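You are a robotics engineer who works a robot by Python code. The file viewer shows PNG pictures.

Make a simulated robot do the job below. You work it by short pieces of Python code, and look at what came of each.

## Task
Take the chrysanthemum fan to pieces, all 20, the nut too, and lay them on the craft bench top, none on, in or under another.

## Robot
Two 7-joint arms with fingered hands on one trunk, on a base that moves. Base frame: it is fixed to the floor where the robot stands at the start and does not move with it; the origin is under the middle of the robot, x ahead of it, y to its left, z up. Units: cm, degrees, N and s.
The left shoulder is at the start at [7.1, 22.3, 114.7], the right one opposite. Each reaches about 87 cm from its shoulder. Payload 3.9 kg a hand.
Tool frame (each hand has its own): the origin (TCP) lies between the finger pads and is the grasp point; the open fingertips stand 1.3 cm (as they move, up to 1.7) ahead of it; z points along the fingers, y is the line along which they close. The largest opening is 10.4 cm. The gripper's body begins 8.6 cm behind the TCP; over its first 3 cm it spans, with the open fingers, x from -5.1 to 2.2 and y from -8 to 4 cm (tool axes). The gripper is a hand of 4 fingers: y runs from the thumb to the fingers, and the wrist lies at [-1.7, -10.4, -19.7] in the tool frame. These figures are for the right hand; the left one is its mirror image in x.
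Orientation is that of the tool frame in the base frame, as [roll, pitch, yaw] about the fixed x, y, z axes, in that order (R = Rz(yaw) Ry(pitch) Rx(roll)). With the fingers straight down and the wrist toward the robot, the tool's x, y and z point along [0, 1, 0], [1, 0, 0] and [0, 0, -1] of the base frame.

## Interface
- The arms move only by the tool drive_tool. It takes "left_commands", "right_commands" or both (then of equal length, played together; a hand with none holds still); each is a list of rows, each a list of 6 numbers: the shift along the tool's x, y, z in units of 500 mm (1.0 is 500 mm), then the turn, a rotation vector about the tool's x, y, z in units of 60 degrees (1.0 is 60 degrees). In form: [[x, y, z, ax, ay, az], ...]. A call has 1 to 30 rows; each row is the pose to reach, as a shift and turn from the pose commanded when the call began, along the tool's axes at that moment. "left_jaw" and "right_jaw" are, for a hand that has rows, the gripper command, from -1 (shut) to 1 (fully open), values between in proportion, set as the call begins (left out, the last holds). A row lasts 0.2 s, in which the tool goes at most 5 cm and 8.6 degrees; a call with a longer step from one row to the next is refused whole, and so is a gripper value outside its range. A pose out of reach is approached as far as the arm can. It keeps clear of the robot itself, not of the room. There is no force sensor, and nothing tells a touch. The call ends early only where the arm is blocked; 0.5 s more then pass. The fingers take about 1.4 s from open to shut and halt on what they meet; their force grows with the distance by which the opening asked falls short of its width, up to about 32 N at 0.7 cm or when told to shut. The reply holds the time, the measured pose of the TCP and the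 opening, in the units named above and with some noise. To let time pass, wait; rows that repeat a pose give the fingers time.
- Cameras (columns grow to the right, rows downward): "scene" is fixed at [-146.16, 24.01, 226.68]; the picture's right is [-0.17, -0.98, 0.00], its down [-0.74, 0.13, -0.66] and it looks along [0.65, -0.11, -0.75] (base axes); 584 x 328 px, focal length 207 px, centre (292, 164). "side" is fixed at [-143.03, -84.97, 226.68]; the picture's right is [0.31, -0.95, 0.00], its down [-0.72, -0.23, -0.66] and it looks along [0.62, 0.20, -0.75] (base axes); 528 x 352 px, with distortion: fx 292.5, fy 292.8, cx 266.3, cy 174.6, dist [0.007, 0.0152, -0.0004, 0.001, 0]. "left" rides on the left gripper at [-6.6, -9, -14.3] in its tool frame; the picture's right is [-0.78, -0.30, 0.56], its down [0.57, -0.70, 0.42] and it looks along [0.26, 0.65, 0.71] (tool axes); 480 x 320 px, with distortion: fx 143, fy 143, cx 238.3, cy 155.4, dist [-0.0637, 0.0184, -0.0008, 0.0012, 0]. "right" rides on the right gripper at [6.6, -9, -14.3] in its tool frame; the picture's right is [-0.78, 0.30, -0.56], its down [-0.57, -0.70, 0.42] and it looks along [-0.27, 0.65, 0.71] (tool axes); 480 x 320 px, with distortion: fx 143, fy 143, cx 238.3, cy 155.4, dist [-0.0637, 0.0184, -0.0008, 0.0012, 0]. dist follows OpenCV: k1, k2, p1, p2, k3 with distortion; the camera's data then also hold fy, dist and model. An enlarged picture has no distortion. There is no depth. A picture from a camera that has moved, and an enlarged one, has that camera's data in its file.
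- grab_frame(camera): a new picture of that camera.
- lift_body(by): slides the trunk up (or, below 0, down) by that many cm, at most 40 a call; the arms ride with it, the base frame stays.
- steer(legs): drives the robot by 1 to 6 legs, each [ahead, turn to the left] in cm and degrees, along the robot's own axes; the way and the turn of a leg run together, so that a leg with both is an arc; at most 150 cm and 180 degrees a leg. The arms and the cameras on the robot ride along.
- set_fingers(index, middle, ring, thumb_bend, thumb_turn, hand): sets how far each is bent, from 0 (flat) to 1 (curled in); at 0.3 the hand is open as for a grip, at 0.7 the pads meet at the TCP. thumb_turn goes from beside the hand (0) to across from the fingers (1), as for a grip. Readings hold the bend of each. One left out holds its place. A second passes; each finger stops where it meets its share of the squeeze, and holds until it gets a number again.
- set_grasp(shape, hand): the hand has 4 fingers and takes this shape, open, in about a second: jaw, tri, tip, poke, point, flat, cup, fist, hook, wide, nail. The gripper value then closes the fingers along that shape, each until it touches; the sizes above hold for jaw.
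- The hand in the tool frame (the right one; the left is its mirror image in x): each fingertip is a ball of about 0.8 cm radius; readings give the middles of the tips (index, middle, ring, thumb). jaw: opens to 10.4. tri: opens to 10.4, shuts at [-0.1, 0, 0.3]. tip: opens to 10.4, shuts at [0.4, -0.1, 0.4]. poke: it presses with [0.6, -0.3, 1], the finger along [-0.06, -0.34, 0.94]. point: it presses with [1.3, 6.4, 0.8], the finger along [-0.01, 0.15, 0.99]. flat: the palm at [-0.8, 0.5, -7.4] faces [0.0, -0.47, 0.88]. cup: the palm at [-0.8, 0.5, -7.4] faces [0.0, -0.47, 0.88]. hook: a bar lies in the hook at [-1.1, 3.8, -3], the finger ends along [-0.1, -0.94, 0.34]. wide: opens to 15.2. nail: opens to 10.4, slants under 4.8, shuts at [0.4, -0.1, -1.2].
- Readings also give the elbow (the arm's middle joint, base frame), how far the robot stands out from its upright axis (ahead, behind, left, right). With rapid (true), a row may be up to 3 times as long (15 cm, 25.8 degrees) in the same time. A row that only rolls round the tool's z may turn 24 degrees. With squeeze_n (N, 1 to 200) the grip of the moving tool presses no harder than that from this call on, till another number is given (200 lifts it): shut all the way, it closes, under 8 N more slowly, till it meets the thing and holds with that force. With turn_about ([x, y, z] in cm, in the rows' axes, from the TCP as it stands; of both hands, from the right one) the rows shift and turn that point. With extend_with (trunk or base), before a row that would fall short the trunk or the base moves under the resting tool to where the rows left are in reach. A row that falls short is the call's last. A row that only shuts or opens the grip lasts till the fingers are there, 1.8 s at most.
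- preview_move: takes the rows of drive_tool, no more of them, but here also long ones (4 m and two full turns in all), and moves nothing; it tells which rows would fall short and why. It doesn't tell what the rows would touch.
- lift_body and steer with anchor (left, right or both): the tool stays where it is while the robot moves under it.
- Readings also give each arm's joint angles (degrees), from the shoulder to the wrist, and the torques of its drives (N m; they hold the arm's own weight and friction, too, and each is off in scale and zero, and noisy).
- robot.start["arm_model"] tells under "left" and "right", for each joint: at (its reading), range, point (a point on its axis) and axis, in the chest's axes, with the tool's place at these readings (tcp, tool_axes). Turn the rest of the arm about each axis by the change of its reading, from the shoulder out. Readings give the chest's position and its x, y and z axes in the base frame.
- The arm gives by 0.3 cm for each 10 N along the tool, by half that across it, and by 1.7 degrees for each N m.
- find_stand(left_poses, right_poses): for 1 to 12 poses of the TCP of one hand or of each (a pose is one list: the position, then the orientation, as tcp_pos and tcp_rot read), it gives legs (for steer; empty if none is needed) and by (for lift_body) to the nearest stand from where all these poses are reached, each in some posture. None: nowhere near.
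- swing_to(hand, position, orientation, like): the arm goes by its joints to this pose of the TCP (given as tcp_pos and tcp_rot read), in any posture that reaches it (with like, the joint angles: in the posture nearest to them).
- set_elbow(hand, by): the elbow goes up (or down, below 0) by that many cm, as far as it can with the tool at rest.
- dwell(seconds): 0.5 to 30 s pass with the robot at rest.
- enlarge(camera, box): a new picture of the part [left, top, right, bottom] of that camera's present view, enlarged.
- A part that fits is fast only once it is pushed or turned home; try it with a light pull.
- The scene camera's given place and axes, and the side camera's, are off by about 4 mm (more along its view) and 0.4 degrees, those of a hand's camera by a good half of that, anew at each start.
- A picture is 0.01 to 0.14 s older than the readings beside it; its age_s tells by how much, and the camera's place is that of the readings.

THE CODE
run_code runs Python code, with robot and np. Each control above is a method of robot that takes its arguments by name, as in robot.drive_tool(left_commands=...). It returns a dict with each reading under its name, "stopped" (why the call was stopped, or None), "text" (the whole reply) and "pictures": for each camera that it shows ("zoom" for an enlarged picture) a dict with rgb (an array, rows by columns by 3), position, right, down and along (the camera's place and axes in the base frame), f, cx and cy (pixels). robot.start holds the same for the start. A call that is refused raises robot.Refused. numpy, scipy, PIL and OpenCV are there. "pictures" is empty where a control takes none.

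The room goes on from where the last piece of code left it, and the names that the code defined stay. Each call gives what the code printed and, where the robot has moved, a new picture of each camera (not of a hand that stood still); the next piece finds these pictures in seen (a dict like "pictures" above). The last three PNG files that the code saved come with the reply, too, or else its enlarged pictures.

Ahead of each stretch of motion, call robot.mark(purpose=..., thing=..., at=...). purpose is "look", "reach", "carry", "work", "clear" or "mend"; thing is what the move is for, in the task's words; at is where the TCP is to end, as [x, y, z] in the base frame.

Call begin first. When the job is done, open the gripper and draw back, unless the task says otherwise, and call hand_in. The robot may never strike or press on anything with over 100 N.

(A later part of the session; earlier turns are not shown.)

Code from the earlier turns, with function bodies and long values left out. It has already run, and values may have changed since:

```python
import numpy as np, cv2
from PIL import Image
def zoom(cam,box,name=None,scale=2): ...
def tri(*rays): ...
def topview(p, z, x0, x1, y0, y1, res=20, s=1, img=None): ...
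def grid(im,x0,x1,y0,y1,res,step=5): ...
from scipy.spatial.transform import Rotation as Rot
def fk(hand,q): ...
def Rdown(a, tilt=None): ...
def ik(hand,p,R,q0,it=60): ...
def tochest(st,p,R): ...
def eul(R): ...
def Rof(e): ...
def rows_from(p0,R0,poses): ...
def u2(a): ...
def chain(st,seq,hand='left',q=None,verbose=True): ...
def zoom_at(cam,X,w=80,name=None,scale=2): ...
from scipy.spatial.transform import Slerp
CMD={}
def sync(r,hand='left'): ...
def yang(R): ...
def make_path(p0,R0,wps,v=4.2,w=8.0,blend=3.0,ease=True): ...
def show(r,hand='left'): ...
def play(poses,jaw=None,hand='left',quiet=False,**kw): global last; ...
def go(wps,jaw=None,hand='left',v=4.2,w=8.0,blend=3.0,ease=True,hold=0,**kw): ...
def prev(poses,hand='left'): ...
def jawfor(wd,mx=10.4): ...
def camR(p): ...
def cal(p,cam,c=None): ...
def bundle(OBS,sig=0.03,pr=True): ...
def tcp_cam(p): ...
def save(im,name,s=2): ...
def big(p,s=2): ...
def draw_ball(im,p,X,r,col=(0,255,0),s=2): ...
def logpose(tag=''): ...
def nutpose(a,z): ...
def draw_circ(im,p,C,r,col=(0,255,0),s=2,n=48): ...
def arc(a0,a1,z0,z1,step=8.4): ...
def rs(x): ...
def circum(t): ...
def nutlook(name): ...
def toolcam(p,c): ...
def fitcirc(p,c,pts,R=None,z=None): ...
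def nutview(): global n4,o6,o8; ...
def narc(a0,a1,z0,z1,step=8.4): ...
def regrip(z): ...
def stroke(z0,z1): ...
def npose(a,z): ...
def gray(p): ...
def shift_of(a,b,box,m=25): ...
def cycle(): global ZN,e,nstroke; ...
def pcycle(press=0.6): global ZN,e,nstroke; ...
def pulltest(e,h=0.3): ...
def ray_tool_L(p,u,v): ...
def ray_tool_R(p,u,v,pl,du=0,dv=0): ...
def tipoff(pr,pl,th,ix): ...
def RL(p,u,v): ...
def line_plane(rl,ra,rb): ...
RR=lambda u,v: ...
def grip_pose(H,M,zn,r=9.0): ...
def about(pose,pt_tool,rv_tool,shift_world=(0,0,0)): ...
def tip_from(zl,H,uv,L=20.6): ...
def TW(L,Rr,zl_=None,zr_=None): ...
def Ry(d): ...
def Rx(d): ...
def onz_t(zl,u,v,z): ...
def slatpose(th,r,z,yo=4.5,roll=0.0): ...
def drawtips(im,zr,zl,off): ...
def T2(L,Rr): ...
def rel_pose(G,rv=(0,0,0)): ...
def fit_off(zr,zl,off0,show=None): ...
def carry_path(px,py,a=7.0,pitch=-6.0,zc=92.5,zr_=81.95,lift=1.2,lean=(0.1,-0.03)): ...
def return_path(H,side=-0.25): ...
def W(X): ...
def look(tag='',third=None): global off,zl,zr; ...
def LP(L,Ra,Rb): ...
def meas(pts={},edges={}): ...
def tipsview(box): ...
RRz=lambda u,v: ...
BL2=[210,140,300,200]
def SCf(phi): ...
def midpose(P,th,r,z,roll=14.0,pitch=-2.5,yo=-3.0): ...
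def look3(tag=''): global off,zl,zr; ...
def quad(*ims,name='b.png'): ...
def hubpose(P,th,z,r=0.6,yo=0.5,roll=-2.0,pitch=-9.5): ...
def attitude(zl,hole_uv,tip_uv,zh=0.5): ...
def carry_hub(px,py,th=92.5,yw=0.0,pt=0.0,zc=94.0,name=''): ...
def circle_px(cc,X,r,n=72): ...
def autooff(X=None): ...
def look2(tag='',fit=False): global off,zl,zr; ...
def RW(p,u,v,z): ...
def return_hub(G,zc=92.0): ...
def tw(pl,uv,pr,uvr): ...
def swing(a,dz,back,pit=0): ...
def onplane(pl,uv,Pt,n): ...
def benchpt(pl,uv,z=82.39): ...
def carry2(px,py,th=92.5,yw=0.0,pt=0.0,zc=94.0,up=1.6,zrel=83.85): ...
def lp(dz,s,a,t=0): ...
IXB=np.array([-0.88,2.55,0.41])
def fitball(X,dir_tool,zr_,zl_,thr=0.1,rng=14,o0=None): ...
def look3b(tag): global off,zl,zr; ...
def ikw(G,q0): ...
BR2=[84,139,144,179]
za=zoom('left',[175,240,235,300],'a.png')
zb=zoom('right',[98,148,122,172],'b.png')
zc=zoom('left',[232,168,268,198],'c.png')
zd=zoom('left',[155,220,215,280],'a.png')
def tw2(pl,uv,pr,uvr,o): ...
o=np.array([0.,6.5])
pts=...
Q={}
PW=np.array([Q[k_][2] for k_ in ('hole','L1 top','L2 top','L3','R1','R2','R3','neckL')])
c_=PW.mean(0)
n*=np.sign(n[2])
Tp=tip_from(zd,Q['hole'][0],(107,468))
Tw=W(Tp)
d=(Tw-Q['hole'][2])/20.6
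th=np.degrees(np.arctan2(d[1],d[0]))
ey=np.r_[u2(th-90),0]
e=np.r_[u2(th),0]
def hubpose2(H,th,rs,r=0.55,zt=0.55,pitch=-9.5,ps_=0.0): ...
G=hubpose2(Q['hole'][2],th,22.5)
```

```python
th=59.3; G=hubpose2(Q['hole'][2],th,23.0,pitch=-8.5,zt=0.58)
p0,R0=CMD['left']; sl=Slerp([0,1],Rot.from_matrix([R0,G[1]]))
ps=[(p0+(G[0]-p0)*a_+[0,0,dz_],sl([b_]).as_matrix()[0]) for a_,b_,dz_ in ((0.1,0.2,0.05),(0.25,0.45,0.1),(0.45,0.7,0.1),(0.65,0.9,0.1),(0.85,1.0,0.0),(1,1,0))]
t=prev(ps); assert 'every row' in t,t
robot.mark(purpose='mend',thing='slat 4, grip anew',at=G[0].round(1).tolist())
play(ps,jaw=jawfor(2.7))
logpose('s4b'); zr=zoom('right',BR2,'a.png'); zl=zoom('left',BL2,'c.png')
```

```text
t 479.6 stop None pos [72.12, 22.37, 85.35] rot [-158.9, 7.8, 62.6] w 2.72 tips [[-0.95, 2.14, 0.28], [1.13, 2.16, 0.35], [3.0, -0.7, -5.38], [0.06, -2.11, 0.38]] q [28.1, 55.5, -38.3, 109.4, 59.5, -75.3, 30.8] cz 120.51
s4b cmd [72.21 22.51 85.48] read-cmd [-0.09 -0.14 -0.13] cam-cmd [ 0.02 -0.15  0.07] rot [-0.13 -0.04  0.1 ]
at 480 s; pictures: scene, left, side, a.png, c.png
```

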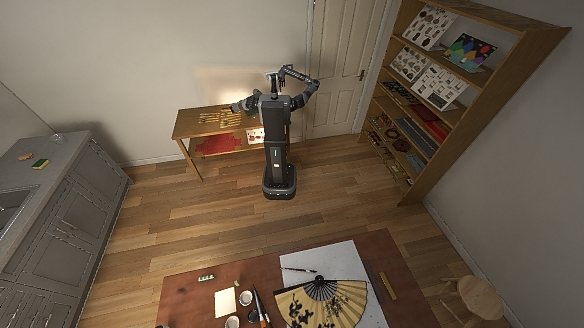

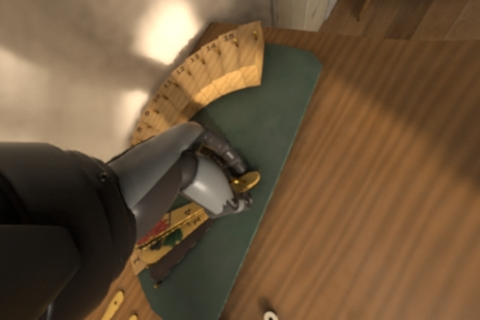

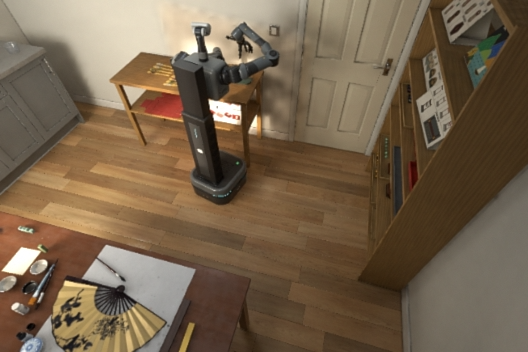

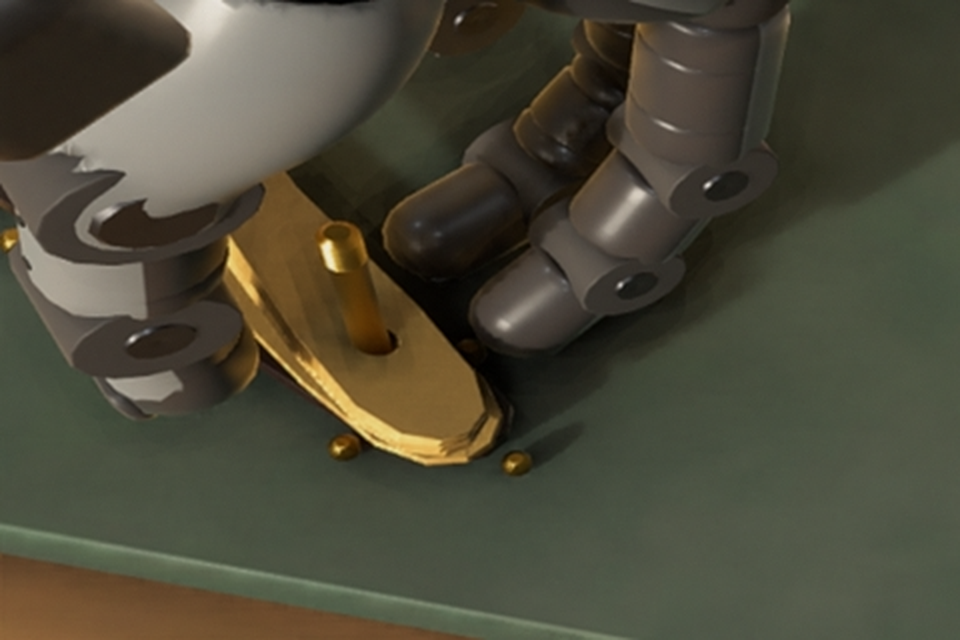

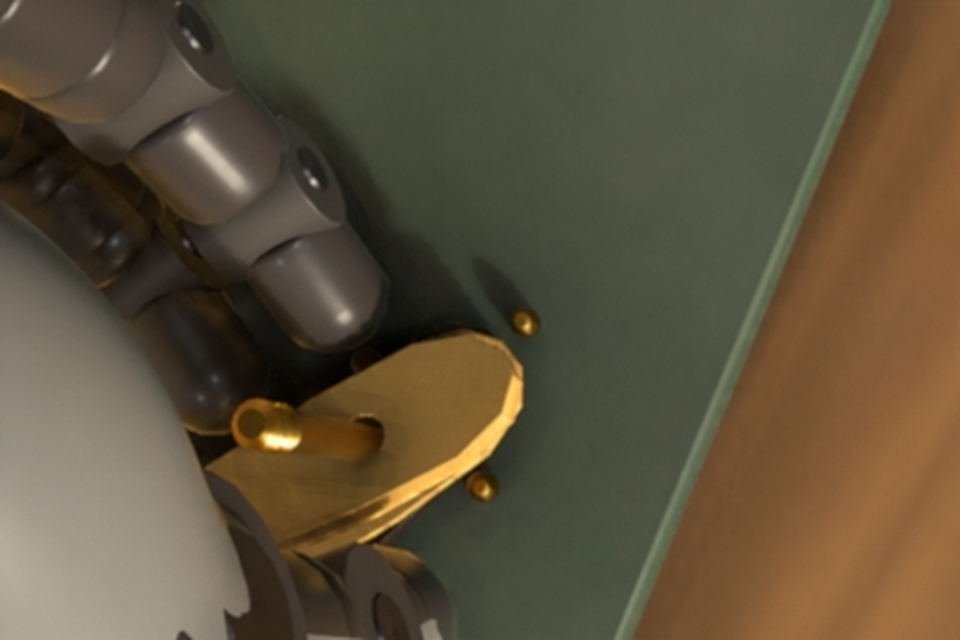

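```python
IX2=np.array([-0.86,2.12,0.39]); MD2=np.array([1.11,2.13,0.39]); TH2=np.array([0,-2.14,0.28])
fi=fitball(IX2,[0,-0.8,0.5],zr,zl,0.2,o0=np.array([-5.,10]),rng=18); fm=fitball(MD2,[0,-0.8,0.5],zr,zl,0.2,o0=np.array([-5.,10]),rng=18); ft=fitball(TH2,[-0.3,0.7,0.6],zr,zl,0.6,o0=fi[1]); print(fi,fm,ft)
im=np.array(Image.fromarray(zr['rgb']).resize((960,640),Image.LANCZOS)); pc,Rc=tcp_cam(zl)
for X,o in ((TH2,fi[1]),(IX2,fi[1]),(MD2,fi[1])):
    cc=dict(cal(zr,'right')); cc['cx']+=o[0]/2; cc['cy']+=o[1]/2; draw_ball(im,cc,pc+Rc@X,0.8)
Image.fromarray(im).save('a.png')
for o in (fi[1],fi[1]+[-5,1]):
    off=o; m=meas({'hole':((361,437),(375,340)),'R3':((413,343),(461,362)),'L1':((458,455),(353,402)),'pinB':((525,320),(515,461)),'pinC':((481,485),(343,445)),'post':((249,423),(339,231))})
```

```text
(np.float64(25.063206488567474), array([-1., -5.])) (np.float64(21.673367064399784), array([-14.,   5.])) (np.float64(25.362781530154972), array([-8.,  4.]))
hole [-0.55 -0.04  0.57] [0.02, 0.02] [71.71 22.07 85.04]
R3 [-1.86  0.21 -0.12] [0.02, 0.02] [71.57 20.76 85.77]
L1 [-1.62 -1.01  0.46] [0.02, 0.02] [70.48 21.58 85.64]
pinB [-2.65  0.94  1.98] [0.03, 0.03] [71.   19.84 83.68]
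pinC [-1.06 -0.46  2.43] [0.04, 0.04] [70.43 21.92 83.55]
post [-0.99 -1.41 -3.02] [0.0, 0.0] [71.77 22.14 88.91]
hole [-0.49  0.05  0.67] [0.0, 0.0] [71.77 22.09 84.91]
R3 [-1.82  0.31 -0.02] [0.01, 0.01] [71.64 20.76 85.64]
L1 [-1.59 -0.94  0.53] [0.0, 0.0] [70.52 21.58 85.55]
pinB [-2.63  1.03  2.07] [0.0, 0.0] [71.05 19.82 83.56]
pinC [-1.04 -0.4   2.49] [0.01, 0.01] [70.47 21.91 83.47]
post [-0.91 -1.3  -2.89] [0.02, 0.02] [71.84 22.16 88.74]
at 480 s; pictures: a.png
```

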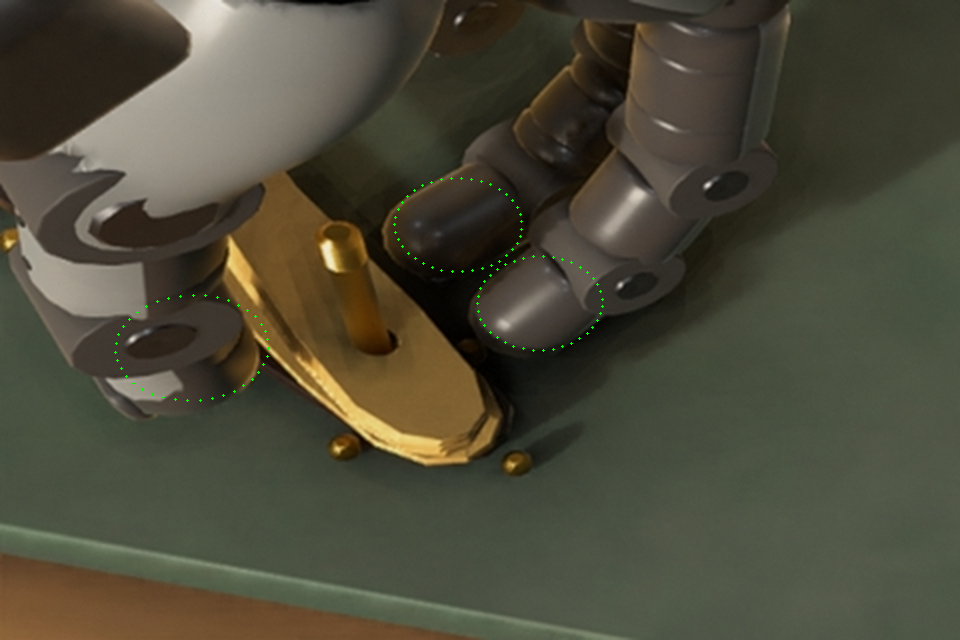

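```python
zq=zoom('right',[92,147,125,169],'b.png'); k=zq['f']/1030.1
im=np.array(Image.fromarray(zq['rgb']).resize((960,640),Image.LANCZOS))
for o in (np.array([-8.,3.]),):
    for X in (TH2,IX2,MD2):
        cc=dict(cal(zq,'right')); cc['cx']+=o[0]*k/2; cc['cy']+=o[1]*k/2; draw_ball(im,cc,pc+Rc@X,0.8)
Image.fromarray(im).save('b.png'); print(k)
for o in ([-8,3],[-8,0],[-5,3],[-11,3]):
    off=np.array(o,float); print(o,T2((361,437),(375,340)),W(T2((249,423),(339,231))[0]))
```

```text
1.8100184448111836
[-8, 3] (array([-0.61, -0.09,  0.36]), [0.05, 0.05]) [71.8  22.11 89.  ]
[-8, 0] (array([-0.55, -0.01,  0.52]), [0.03, 0.03]) [71.84 22.14 88.85]
[-5, 3] (array([-0.65, -0.16,  0.27]), [0.04, 0.04]) [71.76 22.1  89.13]
[-11, 3] (array([-0.57, -0.02,  0.45]), [0.06, 0.06]) [71.86 22.13 88.87]
at 480 s; pictures: b.png
```

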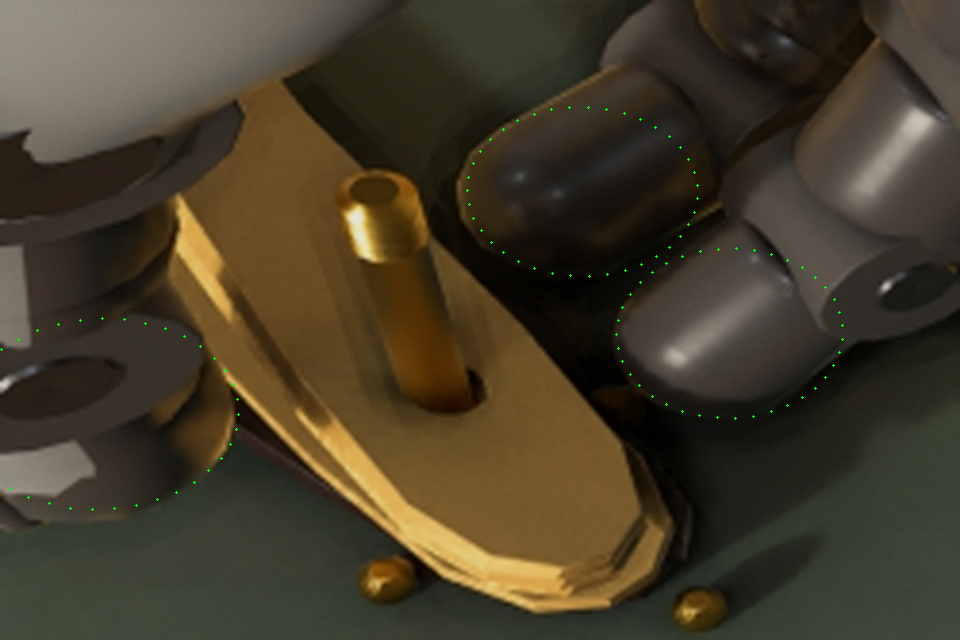

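```python
p0,R0=CMD['left']; g=(p0+R0@np.array([0,0,-0.09]),R0)
play([g]); zs=zoom('right',[92,147,125,169],'b.png'); play([g],jaw=-1,squeeze_n=5.5)
logpose('s4b shut'); zr=zoom('right',[92,147,125,169],'a.png'); zl=zoom('left',BL2,'c.png')
```

```text
t 480.1 stop None pos [72.19, 22.47, 85.45] rot [-158.9, 7.9, 62.7] w 2.75 tips [[-0.95, 2.14, 0.28], [1.18, 2.18, 0.37], [3.0, -0.7, -5.38], [0.06, -2.11, 0.38]] q [28.0, 55.7, -38.1, 109.4, 59.6, -75.3, 30.7] cz 120.51
t 481.4 stop None pos [72.22, 22.43, 85.48] rot [-158.9, 7.9, 62.7] w 1.35 tips [[-0.77, 1.33, 0.35], [1.17, 1.37, 0.37], [3.05, -0.71, -5.8], [-0.02, -1.53, 0.29]] q [28.1, 55.6, -38.1, 109.4, 59.7, -75.3, 30.7] cz 120.51
s4b shut cmd [72.24 22.5  85.56] read-cmd [-0.02 -0.07 -0.08] cam-cmd [ 0.16 -0.09  0.08] rot [-0.18 -0.1   0.01]
at 481 s; pictures: scene, left, side, b.png, a.png, c.png
```

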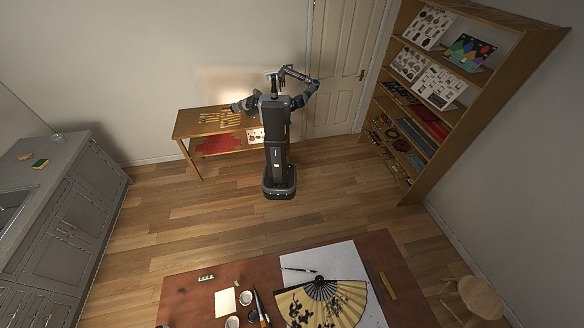

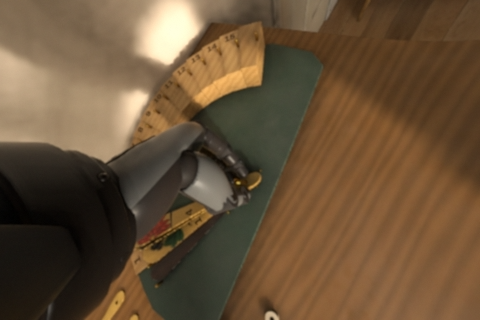

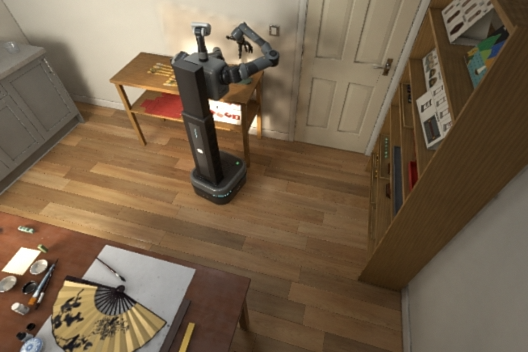

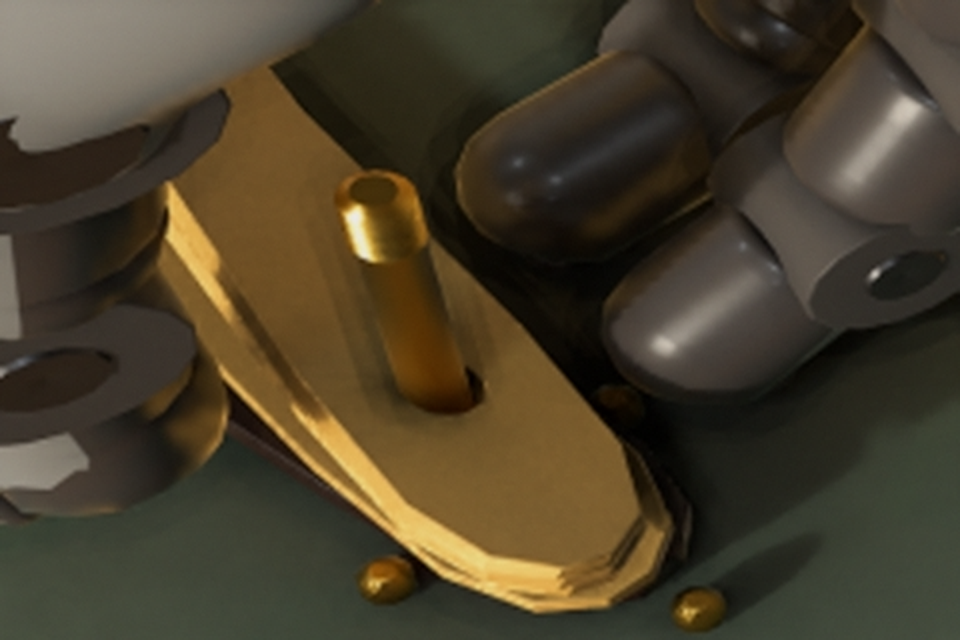

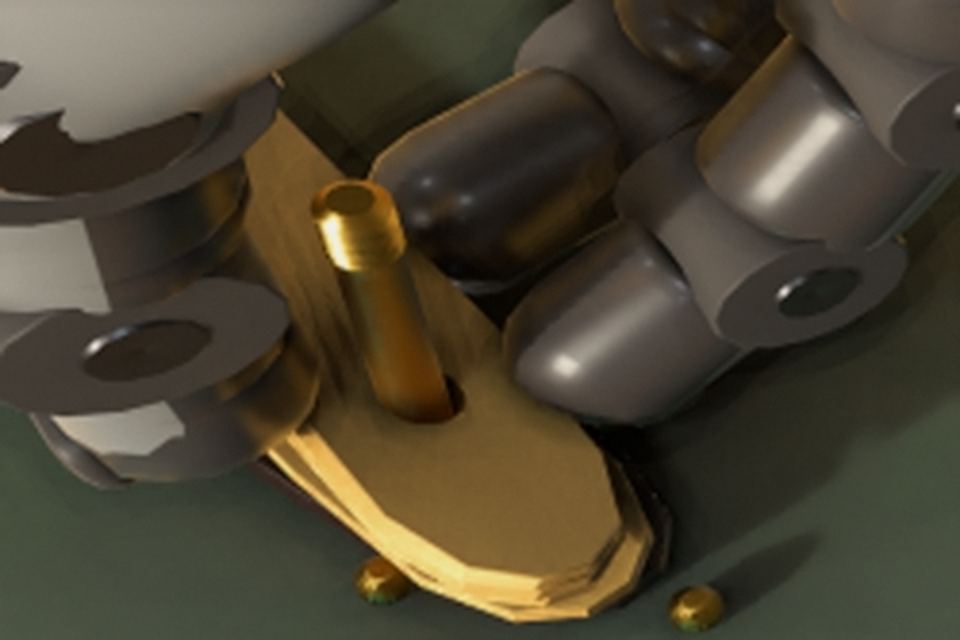

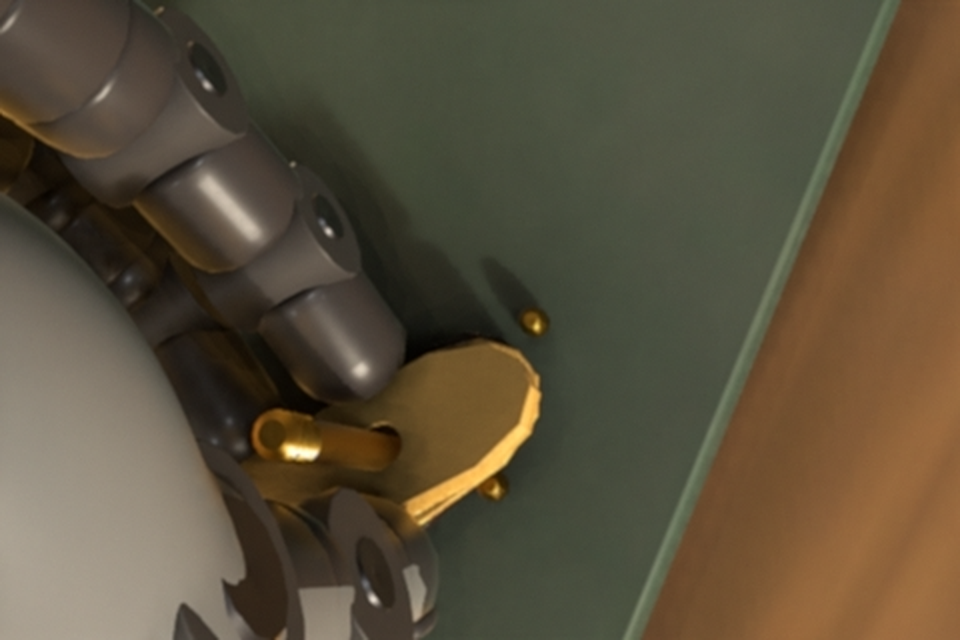

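```python
g0=CMD['left']; e=np.r_[u2(th),0]; ey=np.r_[u2(th-90),0]; HP2=np.array([-0.62,-0.15,0.68]); H0=g0[0]+g0[1]@HP2
def lr(dz,s,t,rs,pit):
    R=Rdown(th-90)@Rx(rs)@Ry(pit)@Rx(-2); return (H0+e*s+ey*t+[0,0,dz]-R@HP2,R)
print(np.abs(lr(0,0,0,23,-8.5)[0]-g0[0]).max())
ps=[lr(0.15,-0.04,0.05,21.5,-7.5),lr(0.35,-0.07,0.09,18.5,-6.5),lr(0.58,-0.08,0.11,15,-5.5),lr(0.8,-0.07,0.12,12,-4.8)]
robot.mark(purpose='work',thing='slat 4 off the post',at=(g0[0]+[0,0,3.9]).round(1).tolist())
play(ps); logpose('s4b up'); zr=zoom('right',[92,145,125,167],'a.png'); zl=zoom('left',BL2,'c.png'); zb=zoom('left',[120,140,300,320],'b.png')
```

```text
0.0
t 482.7 stop None pos [72.22, 22.47, 86.4] rot [-170.3, 4.6, 60.4] w 0.83 tips [[-0.64, 0.84, 0.32], [1.14, 0.76, 0.23], [2.97, -0.46, -6.39], [-0.02, -0.96, 0.05]] q [20.7, 59.2, -36.2, 118.0, 48.7, -66.4, 33.4] cz 120.51
s4b up cmd [72.21 22.39 86.47] read-cmd [ 0.01  0.08 -0.07] cam-cmd [0.24 0.2  0.02] rot [ 0.01 -0.34  0.28]
at 483 s; pictures: scene, left, side, a.png, c.png, b.png
```

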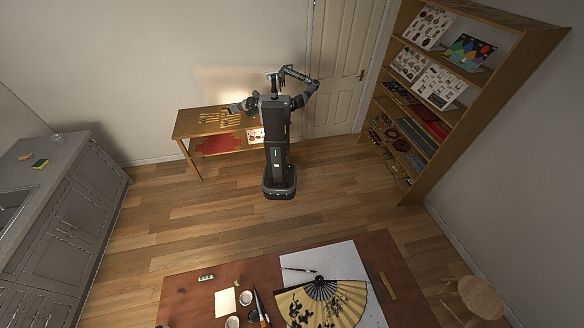

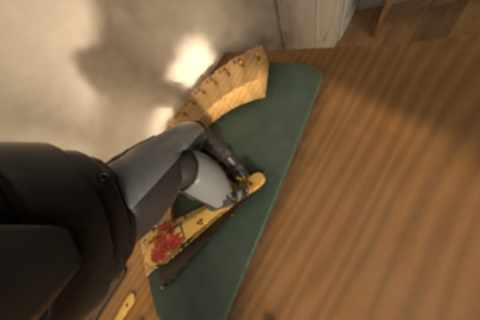

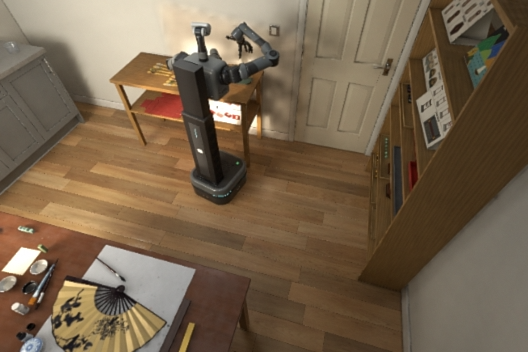

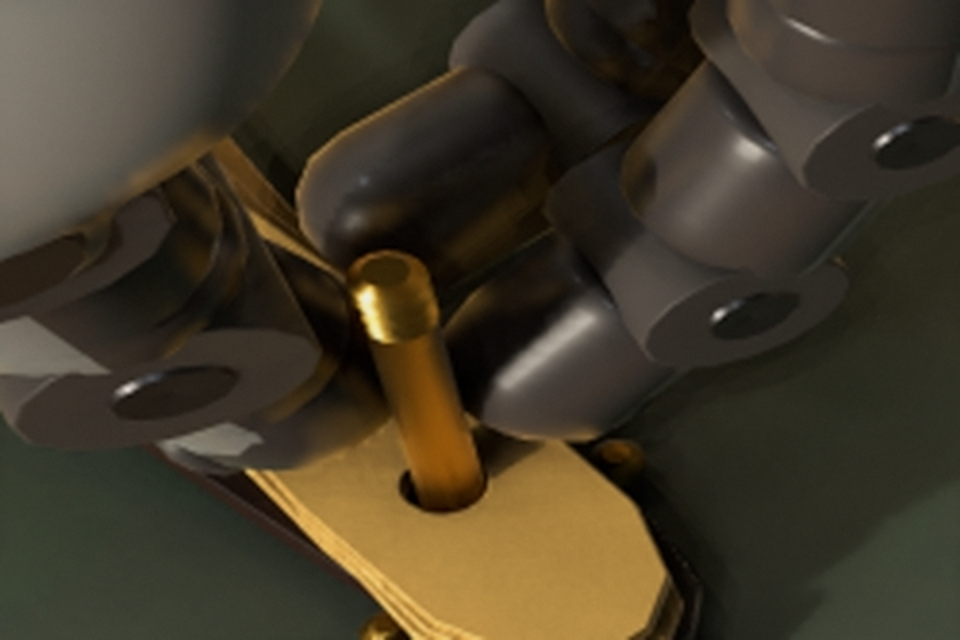

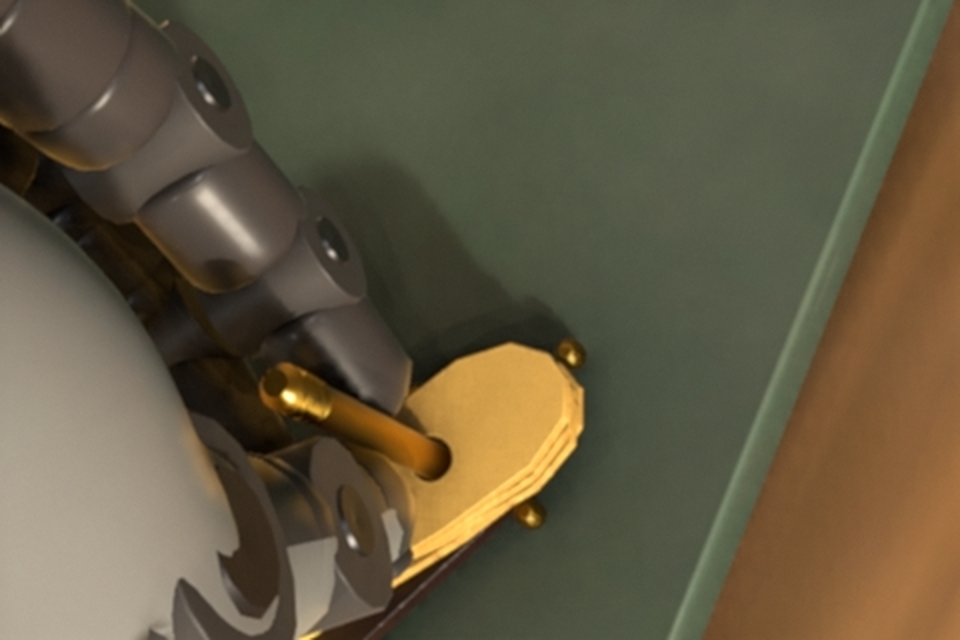

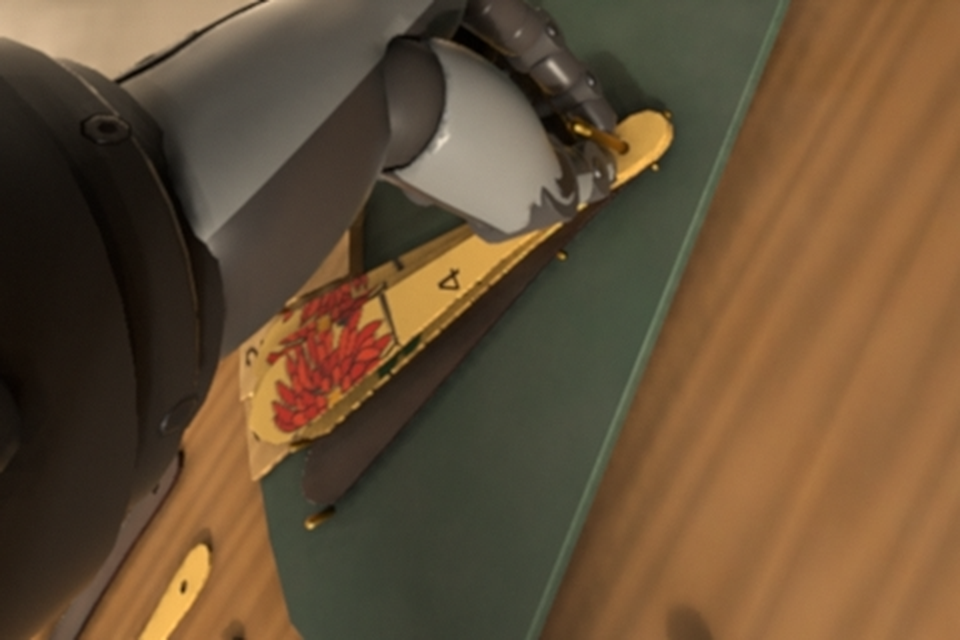

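```python
robot.mark(purpose='mend',thing='slat 4, grip anew',at=CMD['left'][0].round(1).tolist())
play([CMD['left']],jaw=jawfor(3.6)); logpose('s4c')
zr=zoom('right',[92,147,125,169],'a.png'); zl=zoom('left',[225,165,276,199],'c.png'); zb=zoom('left',[160,205,235,280],'b.png')
```

```text
t 483.8 stop None pos [72.2, 22.42, 86.39] rot [-170.2, 4.7, 60.5] w 3.58 tips [[-0.86, 2.66, 0.34], [1.03, 2.58, 0.42], [2.99, -0.68, -5.43], [0.01, -2.6, 0.34]] q [20.8, 59.2, -36.2, 117.9, 48.7, -66.5, 33.4] cz 120.51
s4c cmd [72.21 22.39 86.47] read-cmd [-0.01  0.03 -0.08] cam-cmd [0.22 0.15 0.02] rot [ 0.01 -0.24  0.27]
at 484 s; pictures: scene, left, side, a.png, c.png, b.png
```

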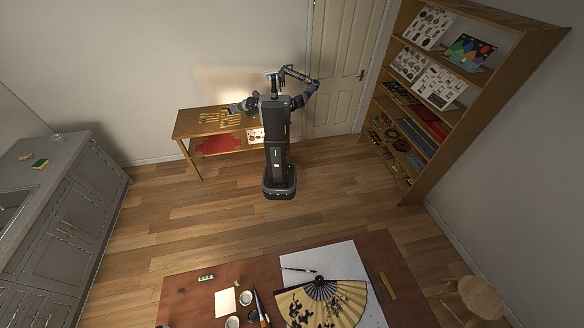

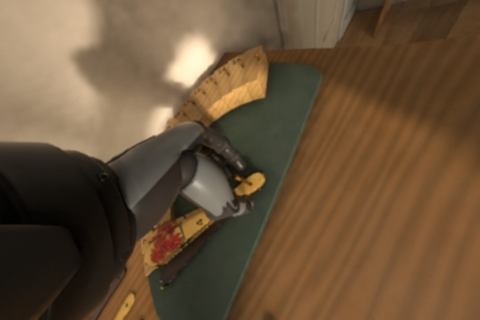

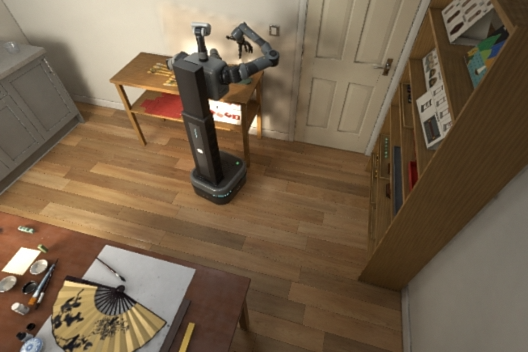

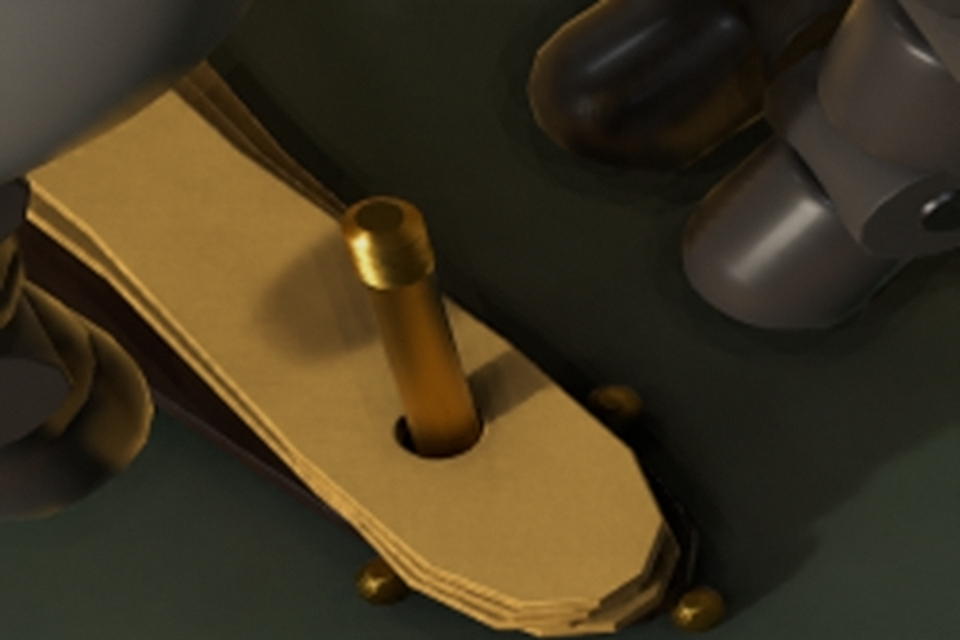

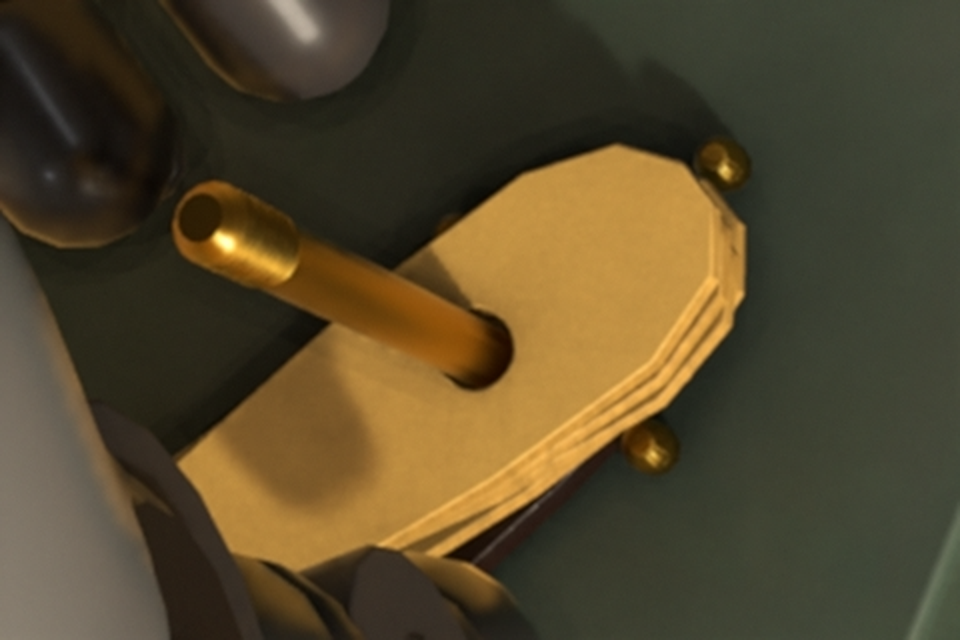

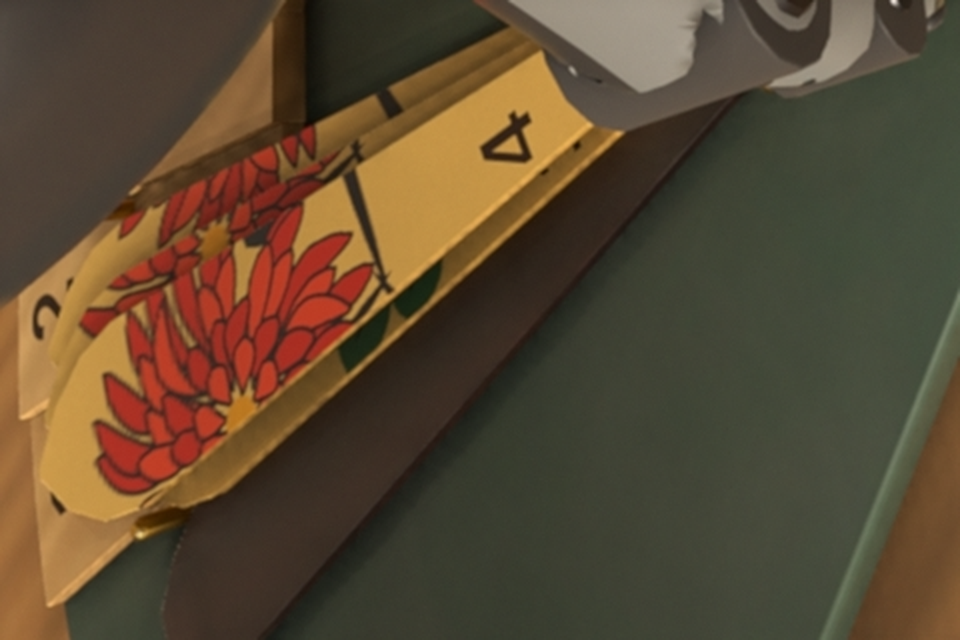

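```python
k=zr['f']/1030.1
fi=fitball(IXB,[0,-0.8,0.5],zr,zl,0.2,o0=np.array([-8.,5])*k,rng=24); print(fi,fi[1]/k)
o=fi[1]/k+[-3,0]
pts={'hole':((478,349),(438,434)),'L1':((651,361),(418,562)),'L2':((713,276),(513,598)),'R1':((686,163),(650,571)),'R2':((616,144),(664,521)),'R3':((524,174),(631,448)),'post':((200,214),(379,213)),'pinB':((723,162),(697,606)),'pinC':((651,445),(381,578))}
Q={}
for k_,(a_,b_) in pts.items(): Q[k_]=tw2(zl,a_,zr,b_,o); print(k_,Q[k_])
Tp=tip_from(zb,Q['hole'][0],(48,492)); Tw=W(Tp); d=(Tw-Q['hole'][2])/20.6; print(Tw,np.degrees(np.arctan2(d[1],d[0])),np.degrees(np.arcsin(d[2])))
A_=RW(zr,27,176,84.85); B_=RW(zr,175,90,84.85); print(RW(zr,438,434,84.85),A_,B_,RW(zr,379,213,88.95))
Na=RW(zr,103,244,84.85); Nb=RW(zr,241,152,84.85); Hh=RW(zr,438,434,84.85); print(Na,Nb,np.degrees(np.arctan2(*((Na+Nb)/2-Hh)[1::-1])))
```

```text
(np.float64(21.451883429324376), array([ 0.51985244, 23.05009222])) [ 0.28720837 12.73472781]
hole (array([-0.74, -0.07,  1.81]), [0.02, 0.02], array([71.44, 21.82, 84.76]))
L1 (array([-1.86, -0.85,  1.79]), [0.04, 0.04], array([70.23, 21.24, 85.01]))
L2 (array([-2.48, -0.51,  1.87]), [0.05, 0.05], array([70.2 , 20.53, 84.92]))
R1 (array([-2.61,  0.47,  2.1 ]), [0.05, 0.05], array([70.92, 19.93, 84.54]))
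R2 (array([-2.28,  0.78,  1.9 ]), [0.03, 0.03], array([71.38, 20.06, 84.65]))
R3 (array([-1.59,  0.91,  1.76]), [0.05, 0.05], array([71.86, 20.59, 84.71]))
post (array([-0.95, -0.65, -2.29]), [0.05, 0.05], array([71.63, 21.86, 88.9 ]))
pinB (array([-2.63,  0.89,  3.09]), [0.05, 0.05], array([71.08, 19.72, 83.49]))
pinC (array([-1.2 , -0.75,  3.1 ]), [0.04, 0.04], array([70.39, 21.78, 83.65]))
[79.27 40.86 85.52] 67.64559952983183 2.114304693351062
[71.81 22.   84.85] [72.77 25.6  84.85] [73.95 25.25 84.85] [72.01 22.07 88.95]
[72.43 24.84 84.85] [73.62 24.56 84.85] 65.77225468204577
at 484 s; pictures: none, as the robot has not moved
```

```python
th=66.0; G=hubpose2(np.array([71.55,21.85,84.76]),th,4.0,pitch=-7.0,zt=0.52,ps_=1.5)
p0,R0=CMD['left']; sl=Slerp([0,1],Rot.from_matrix([R0,G[1]]))
ps=[(p0+(G[0]-p0)*a_,sl([b_]).as_matrix()[0]) for a_,b_ in ((0.2,0.45),(0.55,0.85),(0.85,1.0),(1,1))]
t=prev(ps); assert 'every row' in t,t; print(t)
robot.mark(purpose='mend',thing='slat 4, grip anew',at=G[0].round(1).tolist())
play(ps); BR2=[84,141,144,181]; oT,oI=look3b('s4d')
```

```text
every row is in reach
left fingertips at the last pose, as now bent (base frame): [[73.8, 20.5, 84.8], [74.6, 22.3, 84.6], [72.7, 25.8, 90.3], [69.4, 23.4, 85.0]]
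t 484.8 stop None pos [71.84, 22.44, 85.28] rot [-177.7, 5.5, 66.6] w 3.62 tips [[-0.86, 2.66, 0.34], [1.03, 2.58, 0.42], [2.99, -0.68, -5.43], [-0.1, -2.78, 0.33]] q [11.9, 58.3, -34.7, 121.5, 34.7, -59.4, 42.9] cz 120.51
s4d cmd [71.78 22.4  85.23] read-cmd [0.06 0.04 0.05] cam-cmd [0.06 0.05 0.01] rot [0.02 0.17 0.1 ]
(np.float64(22.68550466601594), array([-12.,   8.])) (np.float64(27.513259856753113), array([-6.,  2.]))
at 485 s; pictures: scene, left, side, c.png, a.png
```

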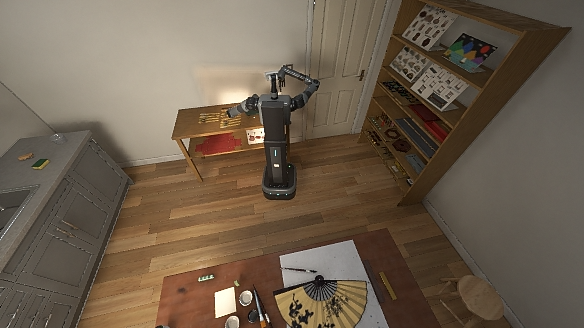

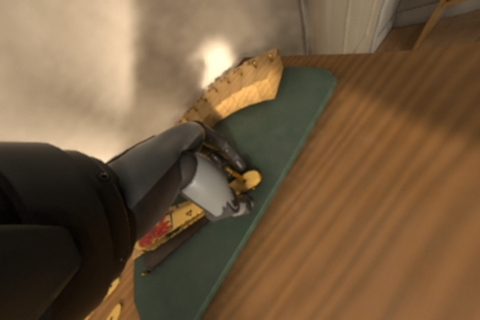

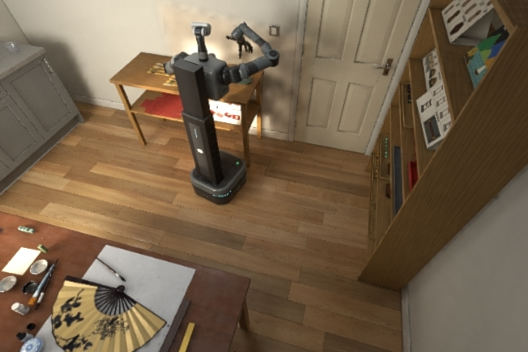

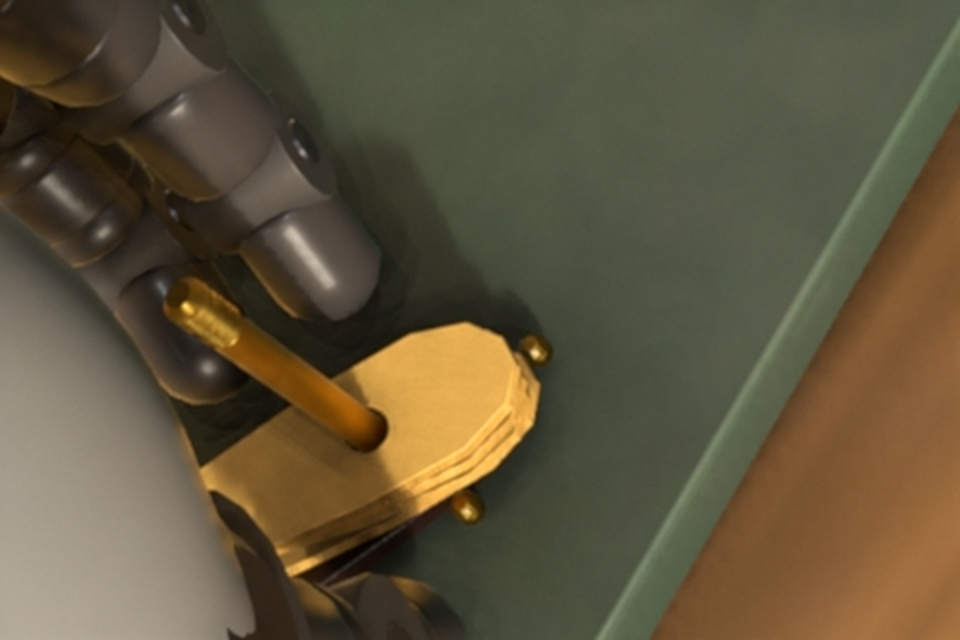

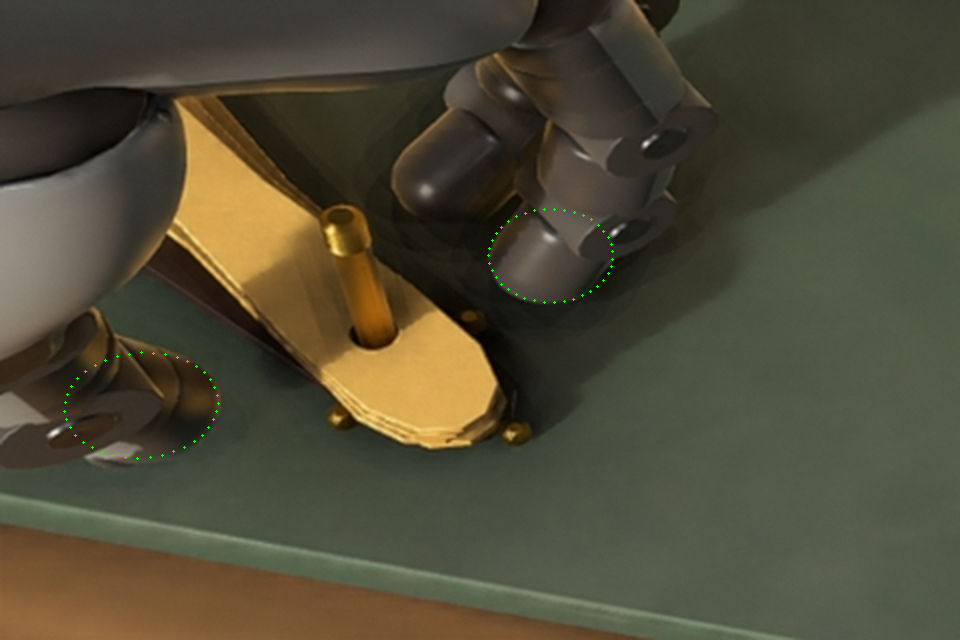

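```python
zq=zoom('right',[98,153,122,169],'a.png'); zp=zoom('left',[234,167,264,187],'c.png'); print(zq['f'],zp['f'])
```

```text
2068.3 2068.3
at 485 s; pictures: a.png, c.png
```

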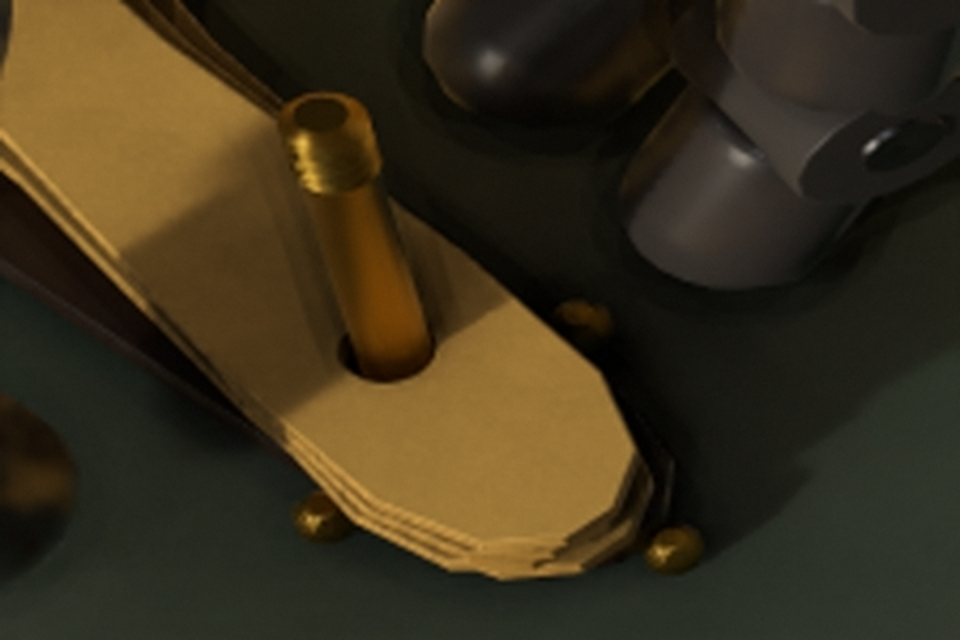

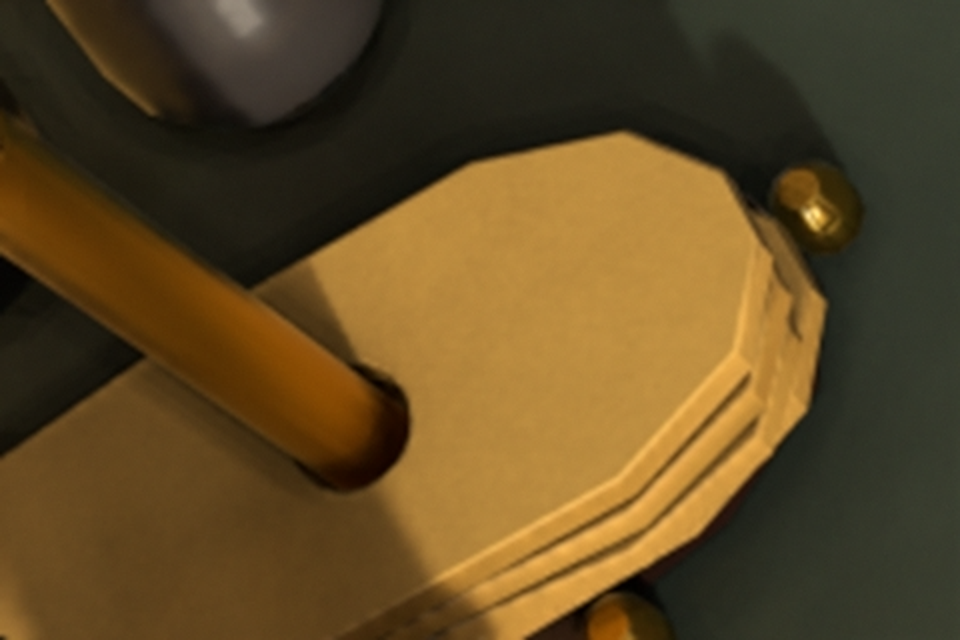

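```python
pts={'hole':((350,427),(385,352)),'L1':((618,477),(371,500)),'L2':((735,350),(478,541)),'L3':((753,235),(565,540)),'R1':((722,174),(615,508)),'R2':((624,132),(636,449)),'R3':((470,163),(598,368)),'pinB':((797,185),(668,545))}
for o in (oT,oI):
    Q={k_:tw2(zp,a_,zq,b_,o) for k_,(a_,b_) in pts.items()}
    for k_ in Q: print(k_,Q[k_])
    X=np.array([Q[k_][0] for k_ in Q if k_!='pinB']); co=np.linalg.lstsq(np.c_[X[:,:2],np.ones(len(X))],X[:,2],rcond=None)[0]; print('z=',co.round(3),'roll',np.degrees(np.arctan(co[1])).round(1),'pitch',np.degrees(np.arctan(co[0])).round(1))
```

```text
hole (array([-0.53,  0.13,  0.69]), [0.06, 0.06], array([71.64, 21.82, 84.59]))
L1 (array([-1.53, -0.7 ,  0.82]), [0.07, 0.07], array([70.47, 21.23, 84.58]))
L2 (array([-2.2 , -0.43,  0.93]), [0.07, 0.07], array([70.45, 20.5 , 84.53]))
L3 (array([-2.52, -0.02,  0.94]), [0.04, 0.04], array([70.69, 20.04, 84.53]))
R1 (array([-2.47,  0.39,  1.03]), [0.06, 0.06], array([71.08, 19.92, 84.42]))
R2 (array([-2.17,  0.79,  0.93]), [0.07, 0.07], array([71.57, 20.04, 84.48]))
R3 (array([-1.47,  1.03,  0.8 ]), [0.08, 0.08], array([72.08, 20.59, 84.53]))
pinB (array([-2.56,  0.64,  1.88]), [0.04, 0.04], array([71.21, 19.67, 83.58]))
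z= [-0.153  0.006  0.594] roll 0.3 pitch -8.7
hole (array([-0.66, -0.02,  0.46]), [0.02, 0.02], array([71.46, 21.77, 84.83]))
L1 (array([-1.63, -0.84,  0.61]), [0.03, 0.03], array([70.32, 21.21, 84.8 ]))
L2 (array([-2.3 , -0.56,  0.74]), [0.03, 0.03], array([70.3 , 20.47, 84.73]))
L3 (array([-2.61, -0.16,  0.75]), [0.0, 0.0], array([70.54, 20.03, 84.73]))
R1 (array([-2.56,  0.25,  0.84]), [0.02, 0.02], array([70.93, 19.9 , 84.63]))
R2 (array([-2.26,  0.64,  0.74]), [0.03, 0.03], array([71.41, 20.03, 84.68]))
R3 (array([-1.58,  0.88,  0.61]), [0.05, 0.05], array([71.91, 20.56, 84.74]))
pinB (array([-2.64,  0.49,  1.69]), [0.0, 0.0], array([71.06, 19.67, 83.78]))
z= [-0.176  0.014  0.337] roll 0.8 pitch -10.0
at 485 s; pictures: none, as the robot has not moved
```

```python
print(tw2(zp,(350,427),zq,(385,352),np.array([-9.,3])))
p0,R0=CMD['left']; g=(p0+R0@np.array([0,0.03,0.09]),R0)
play([g]); zs=zoom('left',BL2,'b.png'); play([g],jaw=-1,squeeze_n=6); look2('s4d shut')
```

```text
(array([-0.62,  0.04,  0.56]), [0.03, 0.03], array([71.53, 21.78, 84.73]))
t 485.4 stop None pos [71.78, 22.45, 85.07] rot [-177.7, 5.5, 66.5] w 3.62 tips [[-0.86, 2.66, 0.34], [1.03, 2.58, 0.42], [2.99, -0.68, -5.43], [-0.1, -2.78, 0.33]] q [11.9, 58.2, -34.8, 121.3, 34.6, -59.2, 42.8] cz 120.51
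t 487.3 stop None pos [71.74, 22.43, 85.15] rot [-177.7, 5.5, 66.5] w 1.32 tips [[-0.78, 1.33, 0.35], [1.1, 1.4, 0.36], [3.02, -0.63, -5.96], [0.06, -1.56, 0.13]] q [11.9, 58.2, -34.8, 121.3, 34.7, -59.3, 42.8] cz 120.51
s4d shut cmd [71.8  22.38 85.14] read-cmd [-0.06  0.05  0.01] cam-cmd [0.08 0.04 0.12] rot [0.08 0.2  0.11]
at 487 s; pictures: scene, left, side, b.png, a.png, c.png
```

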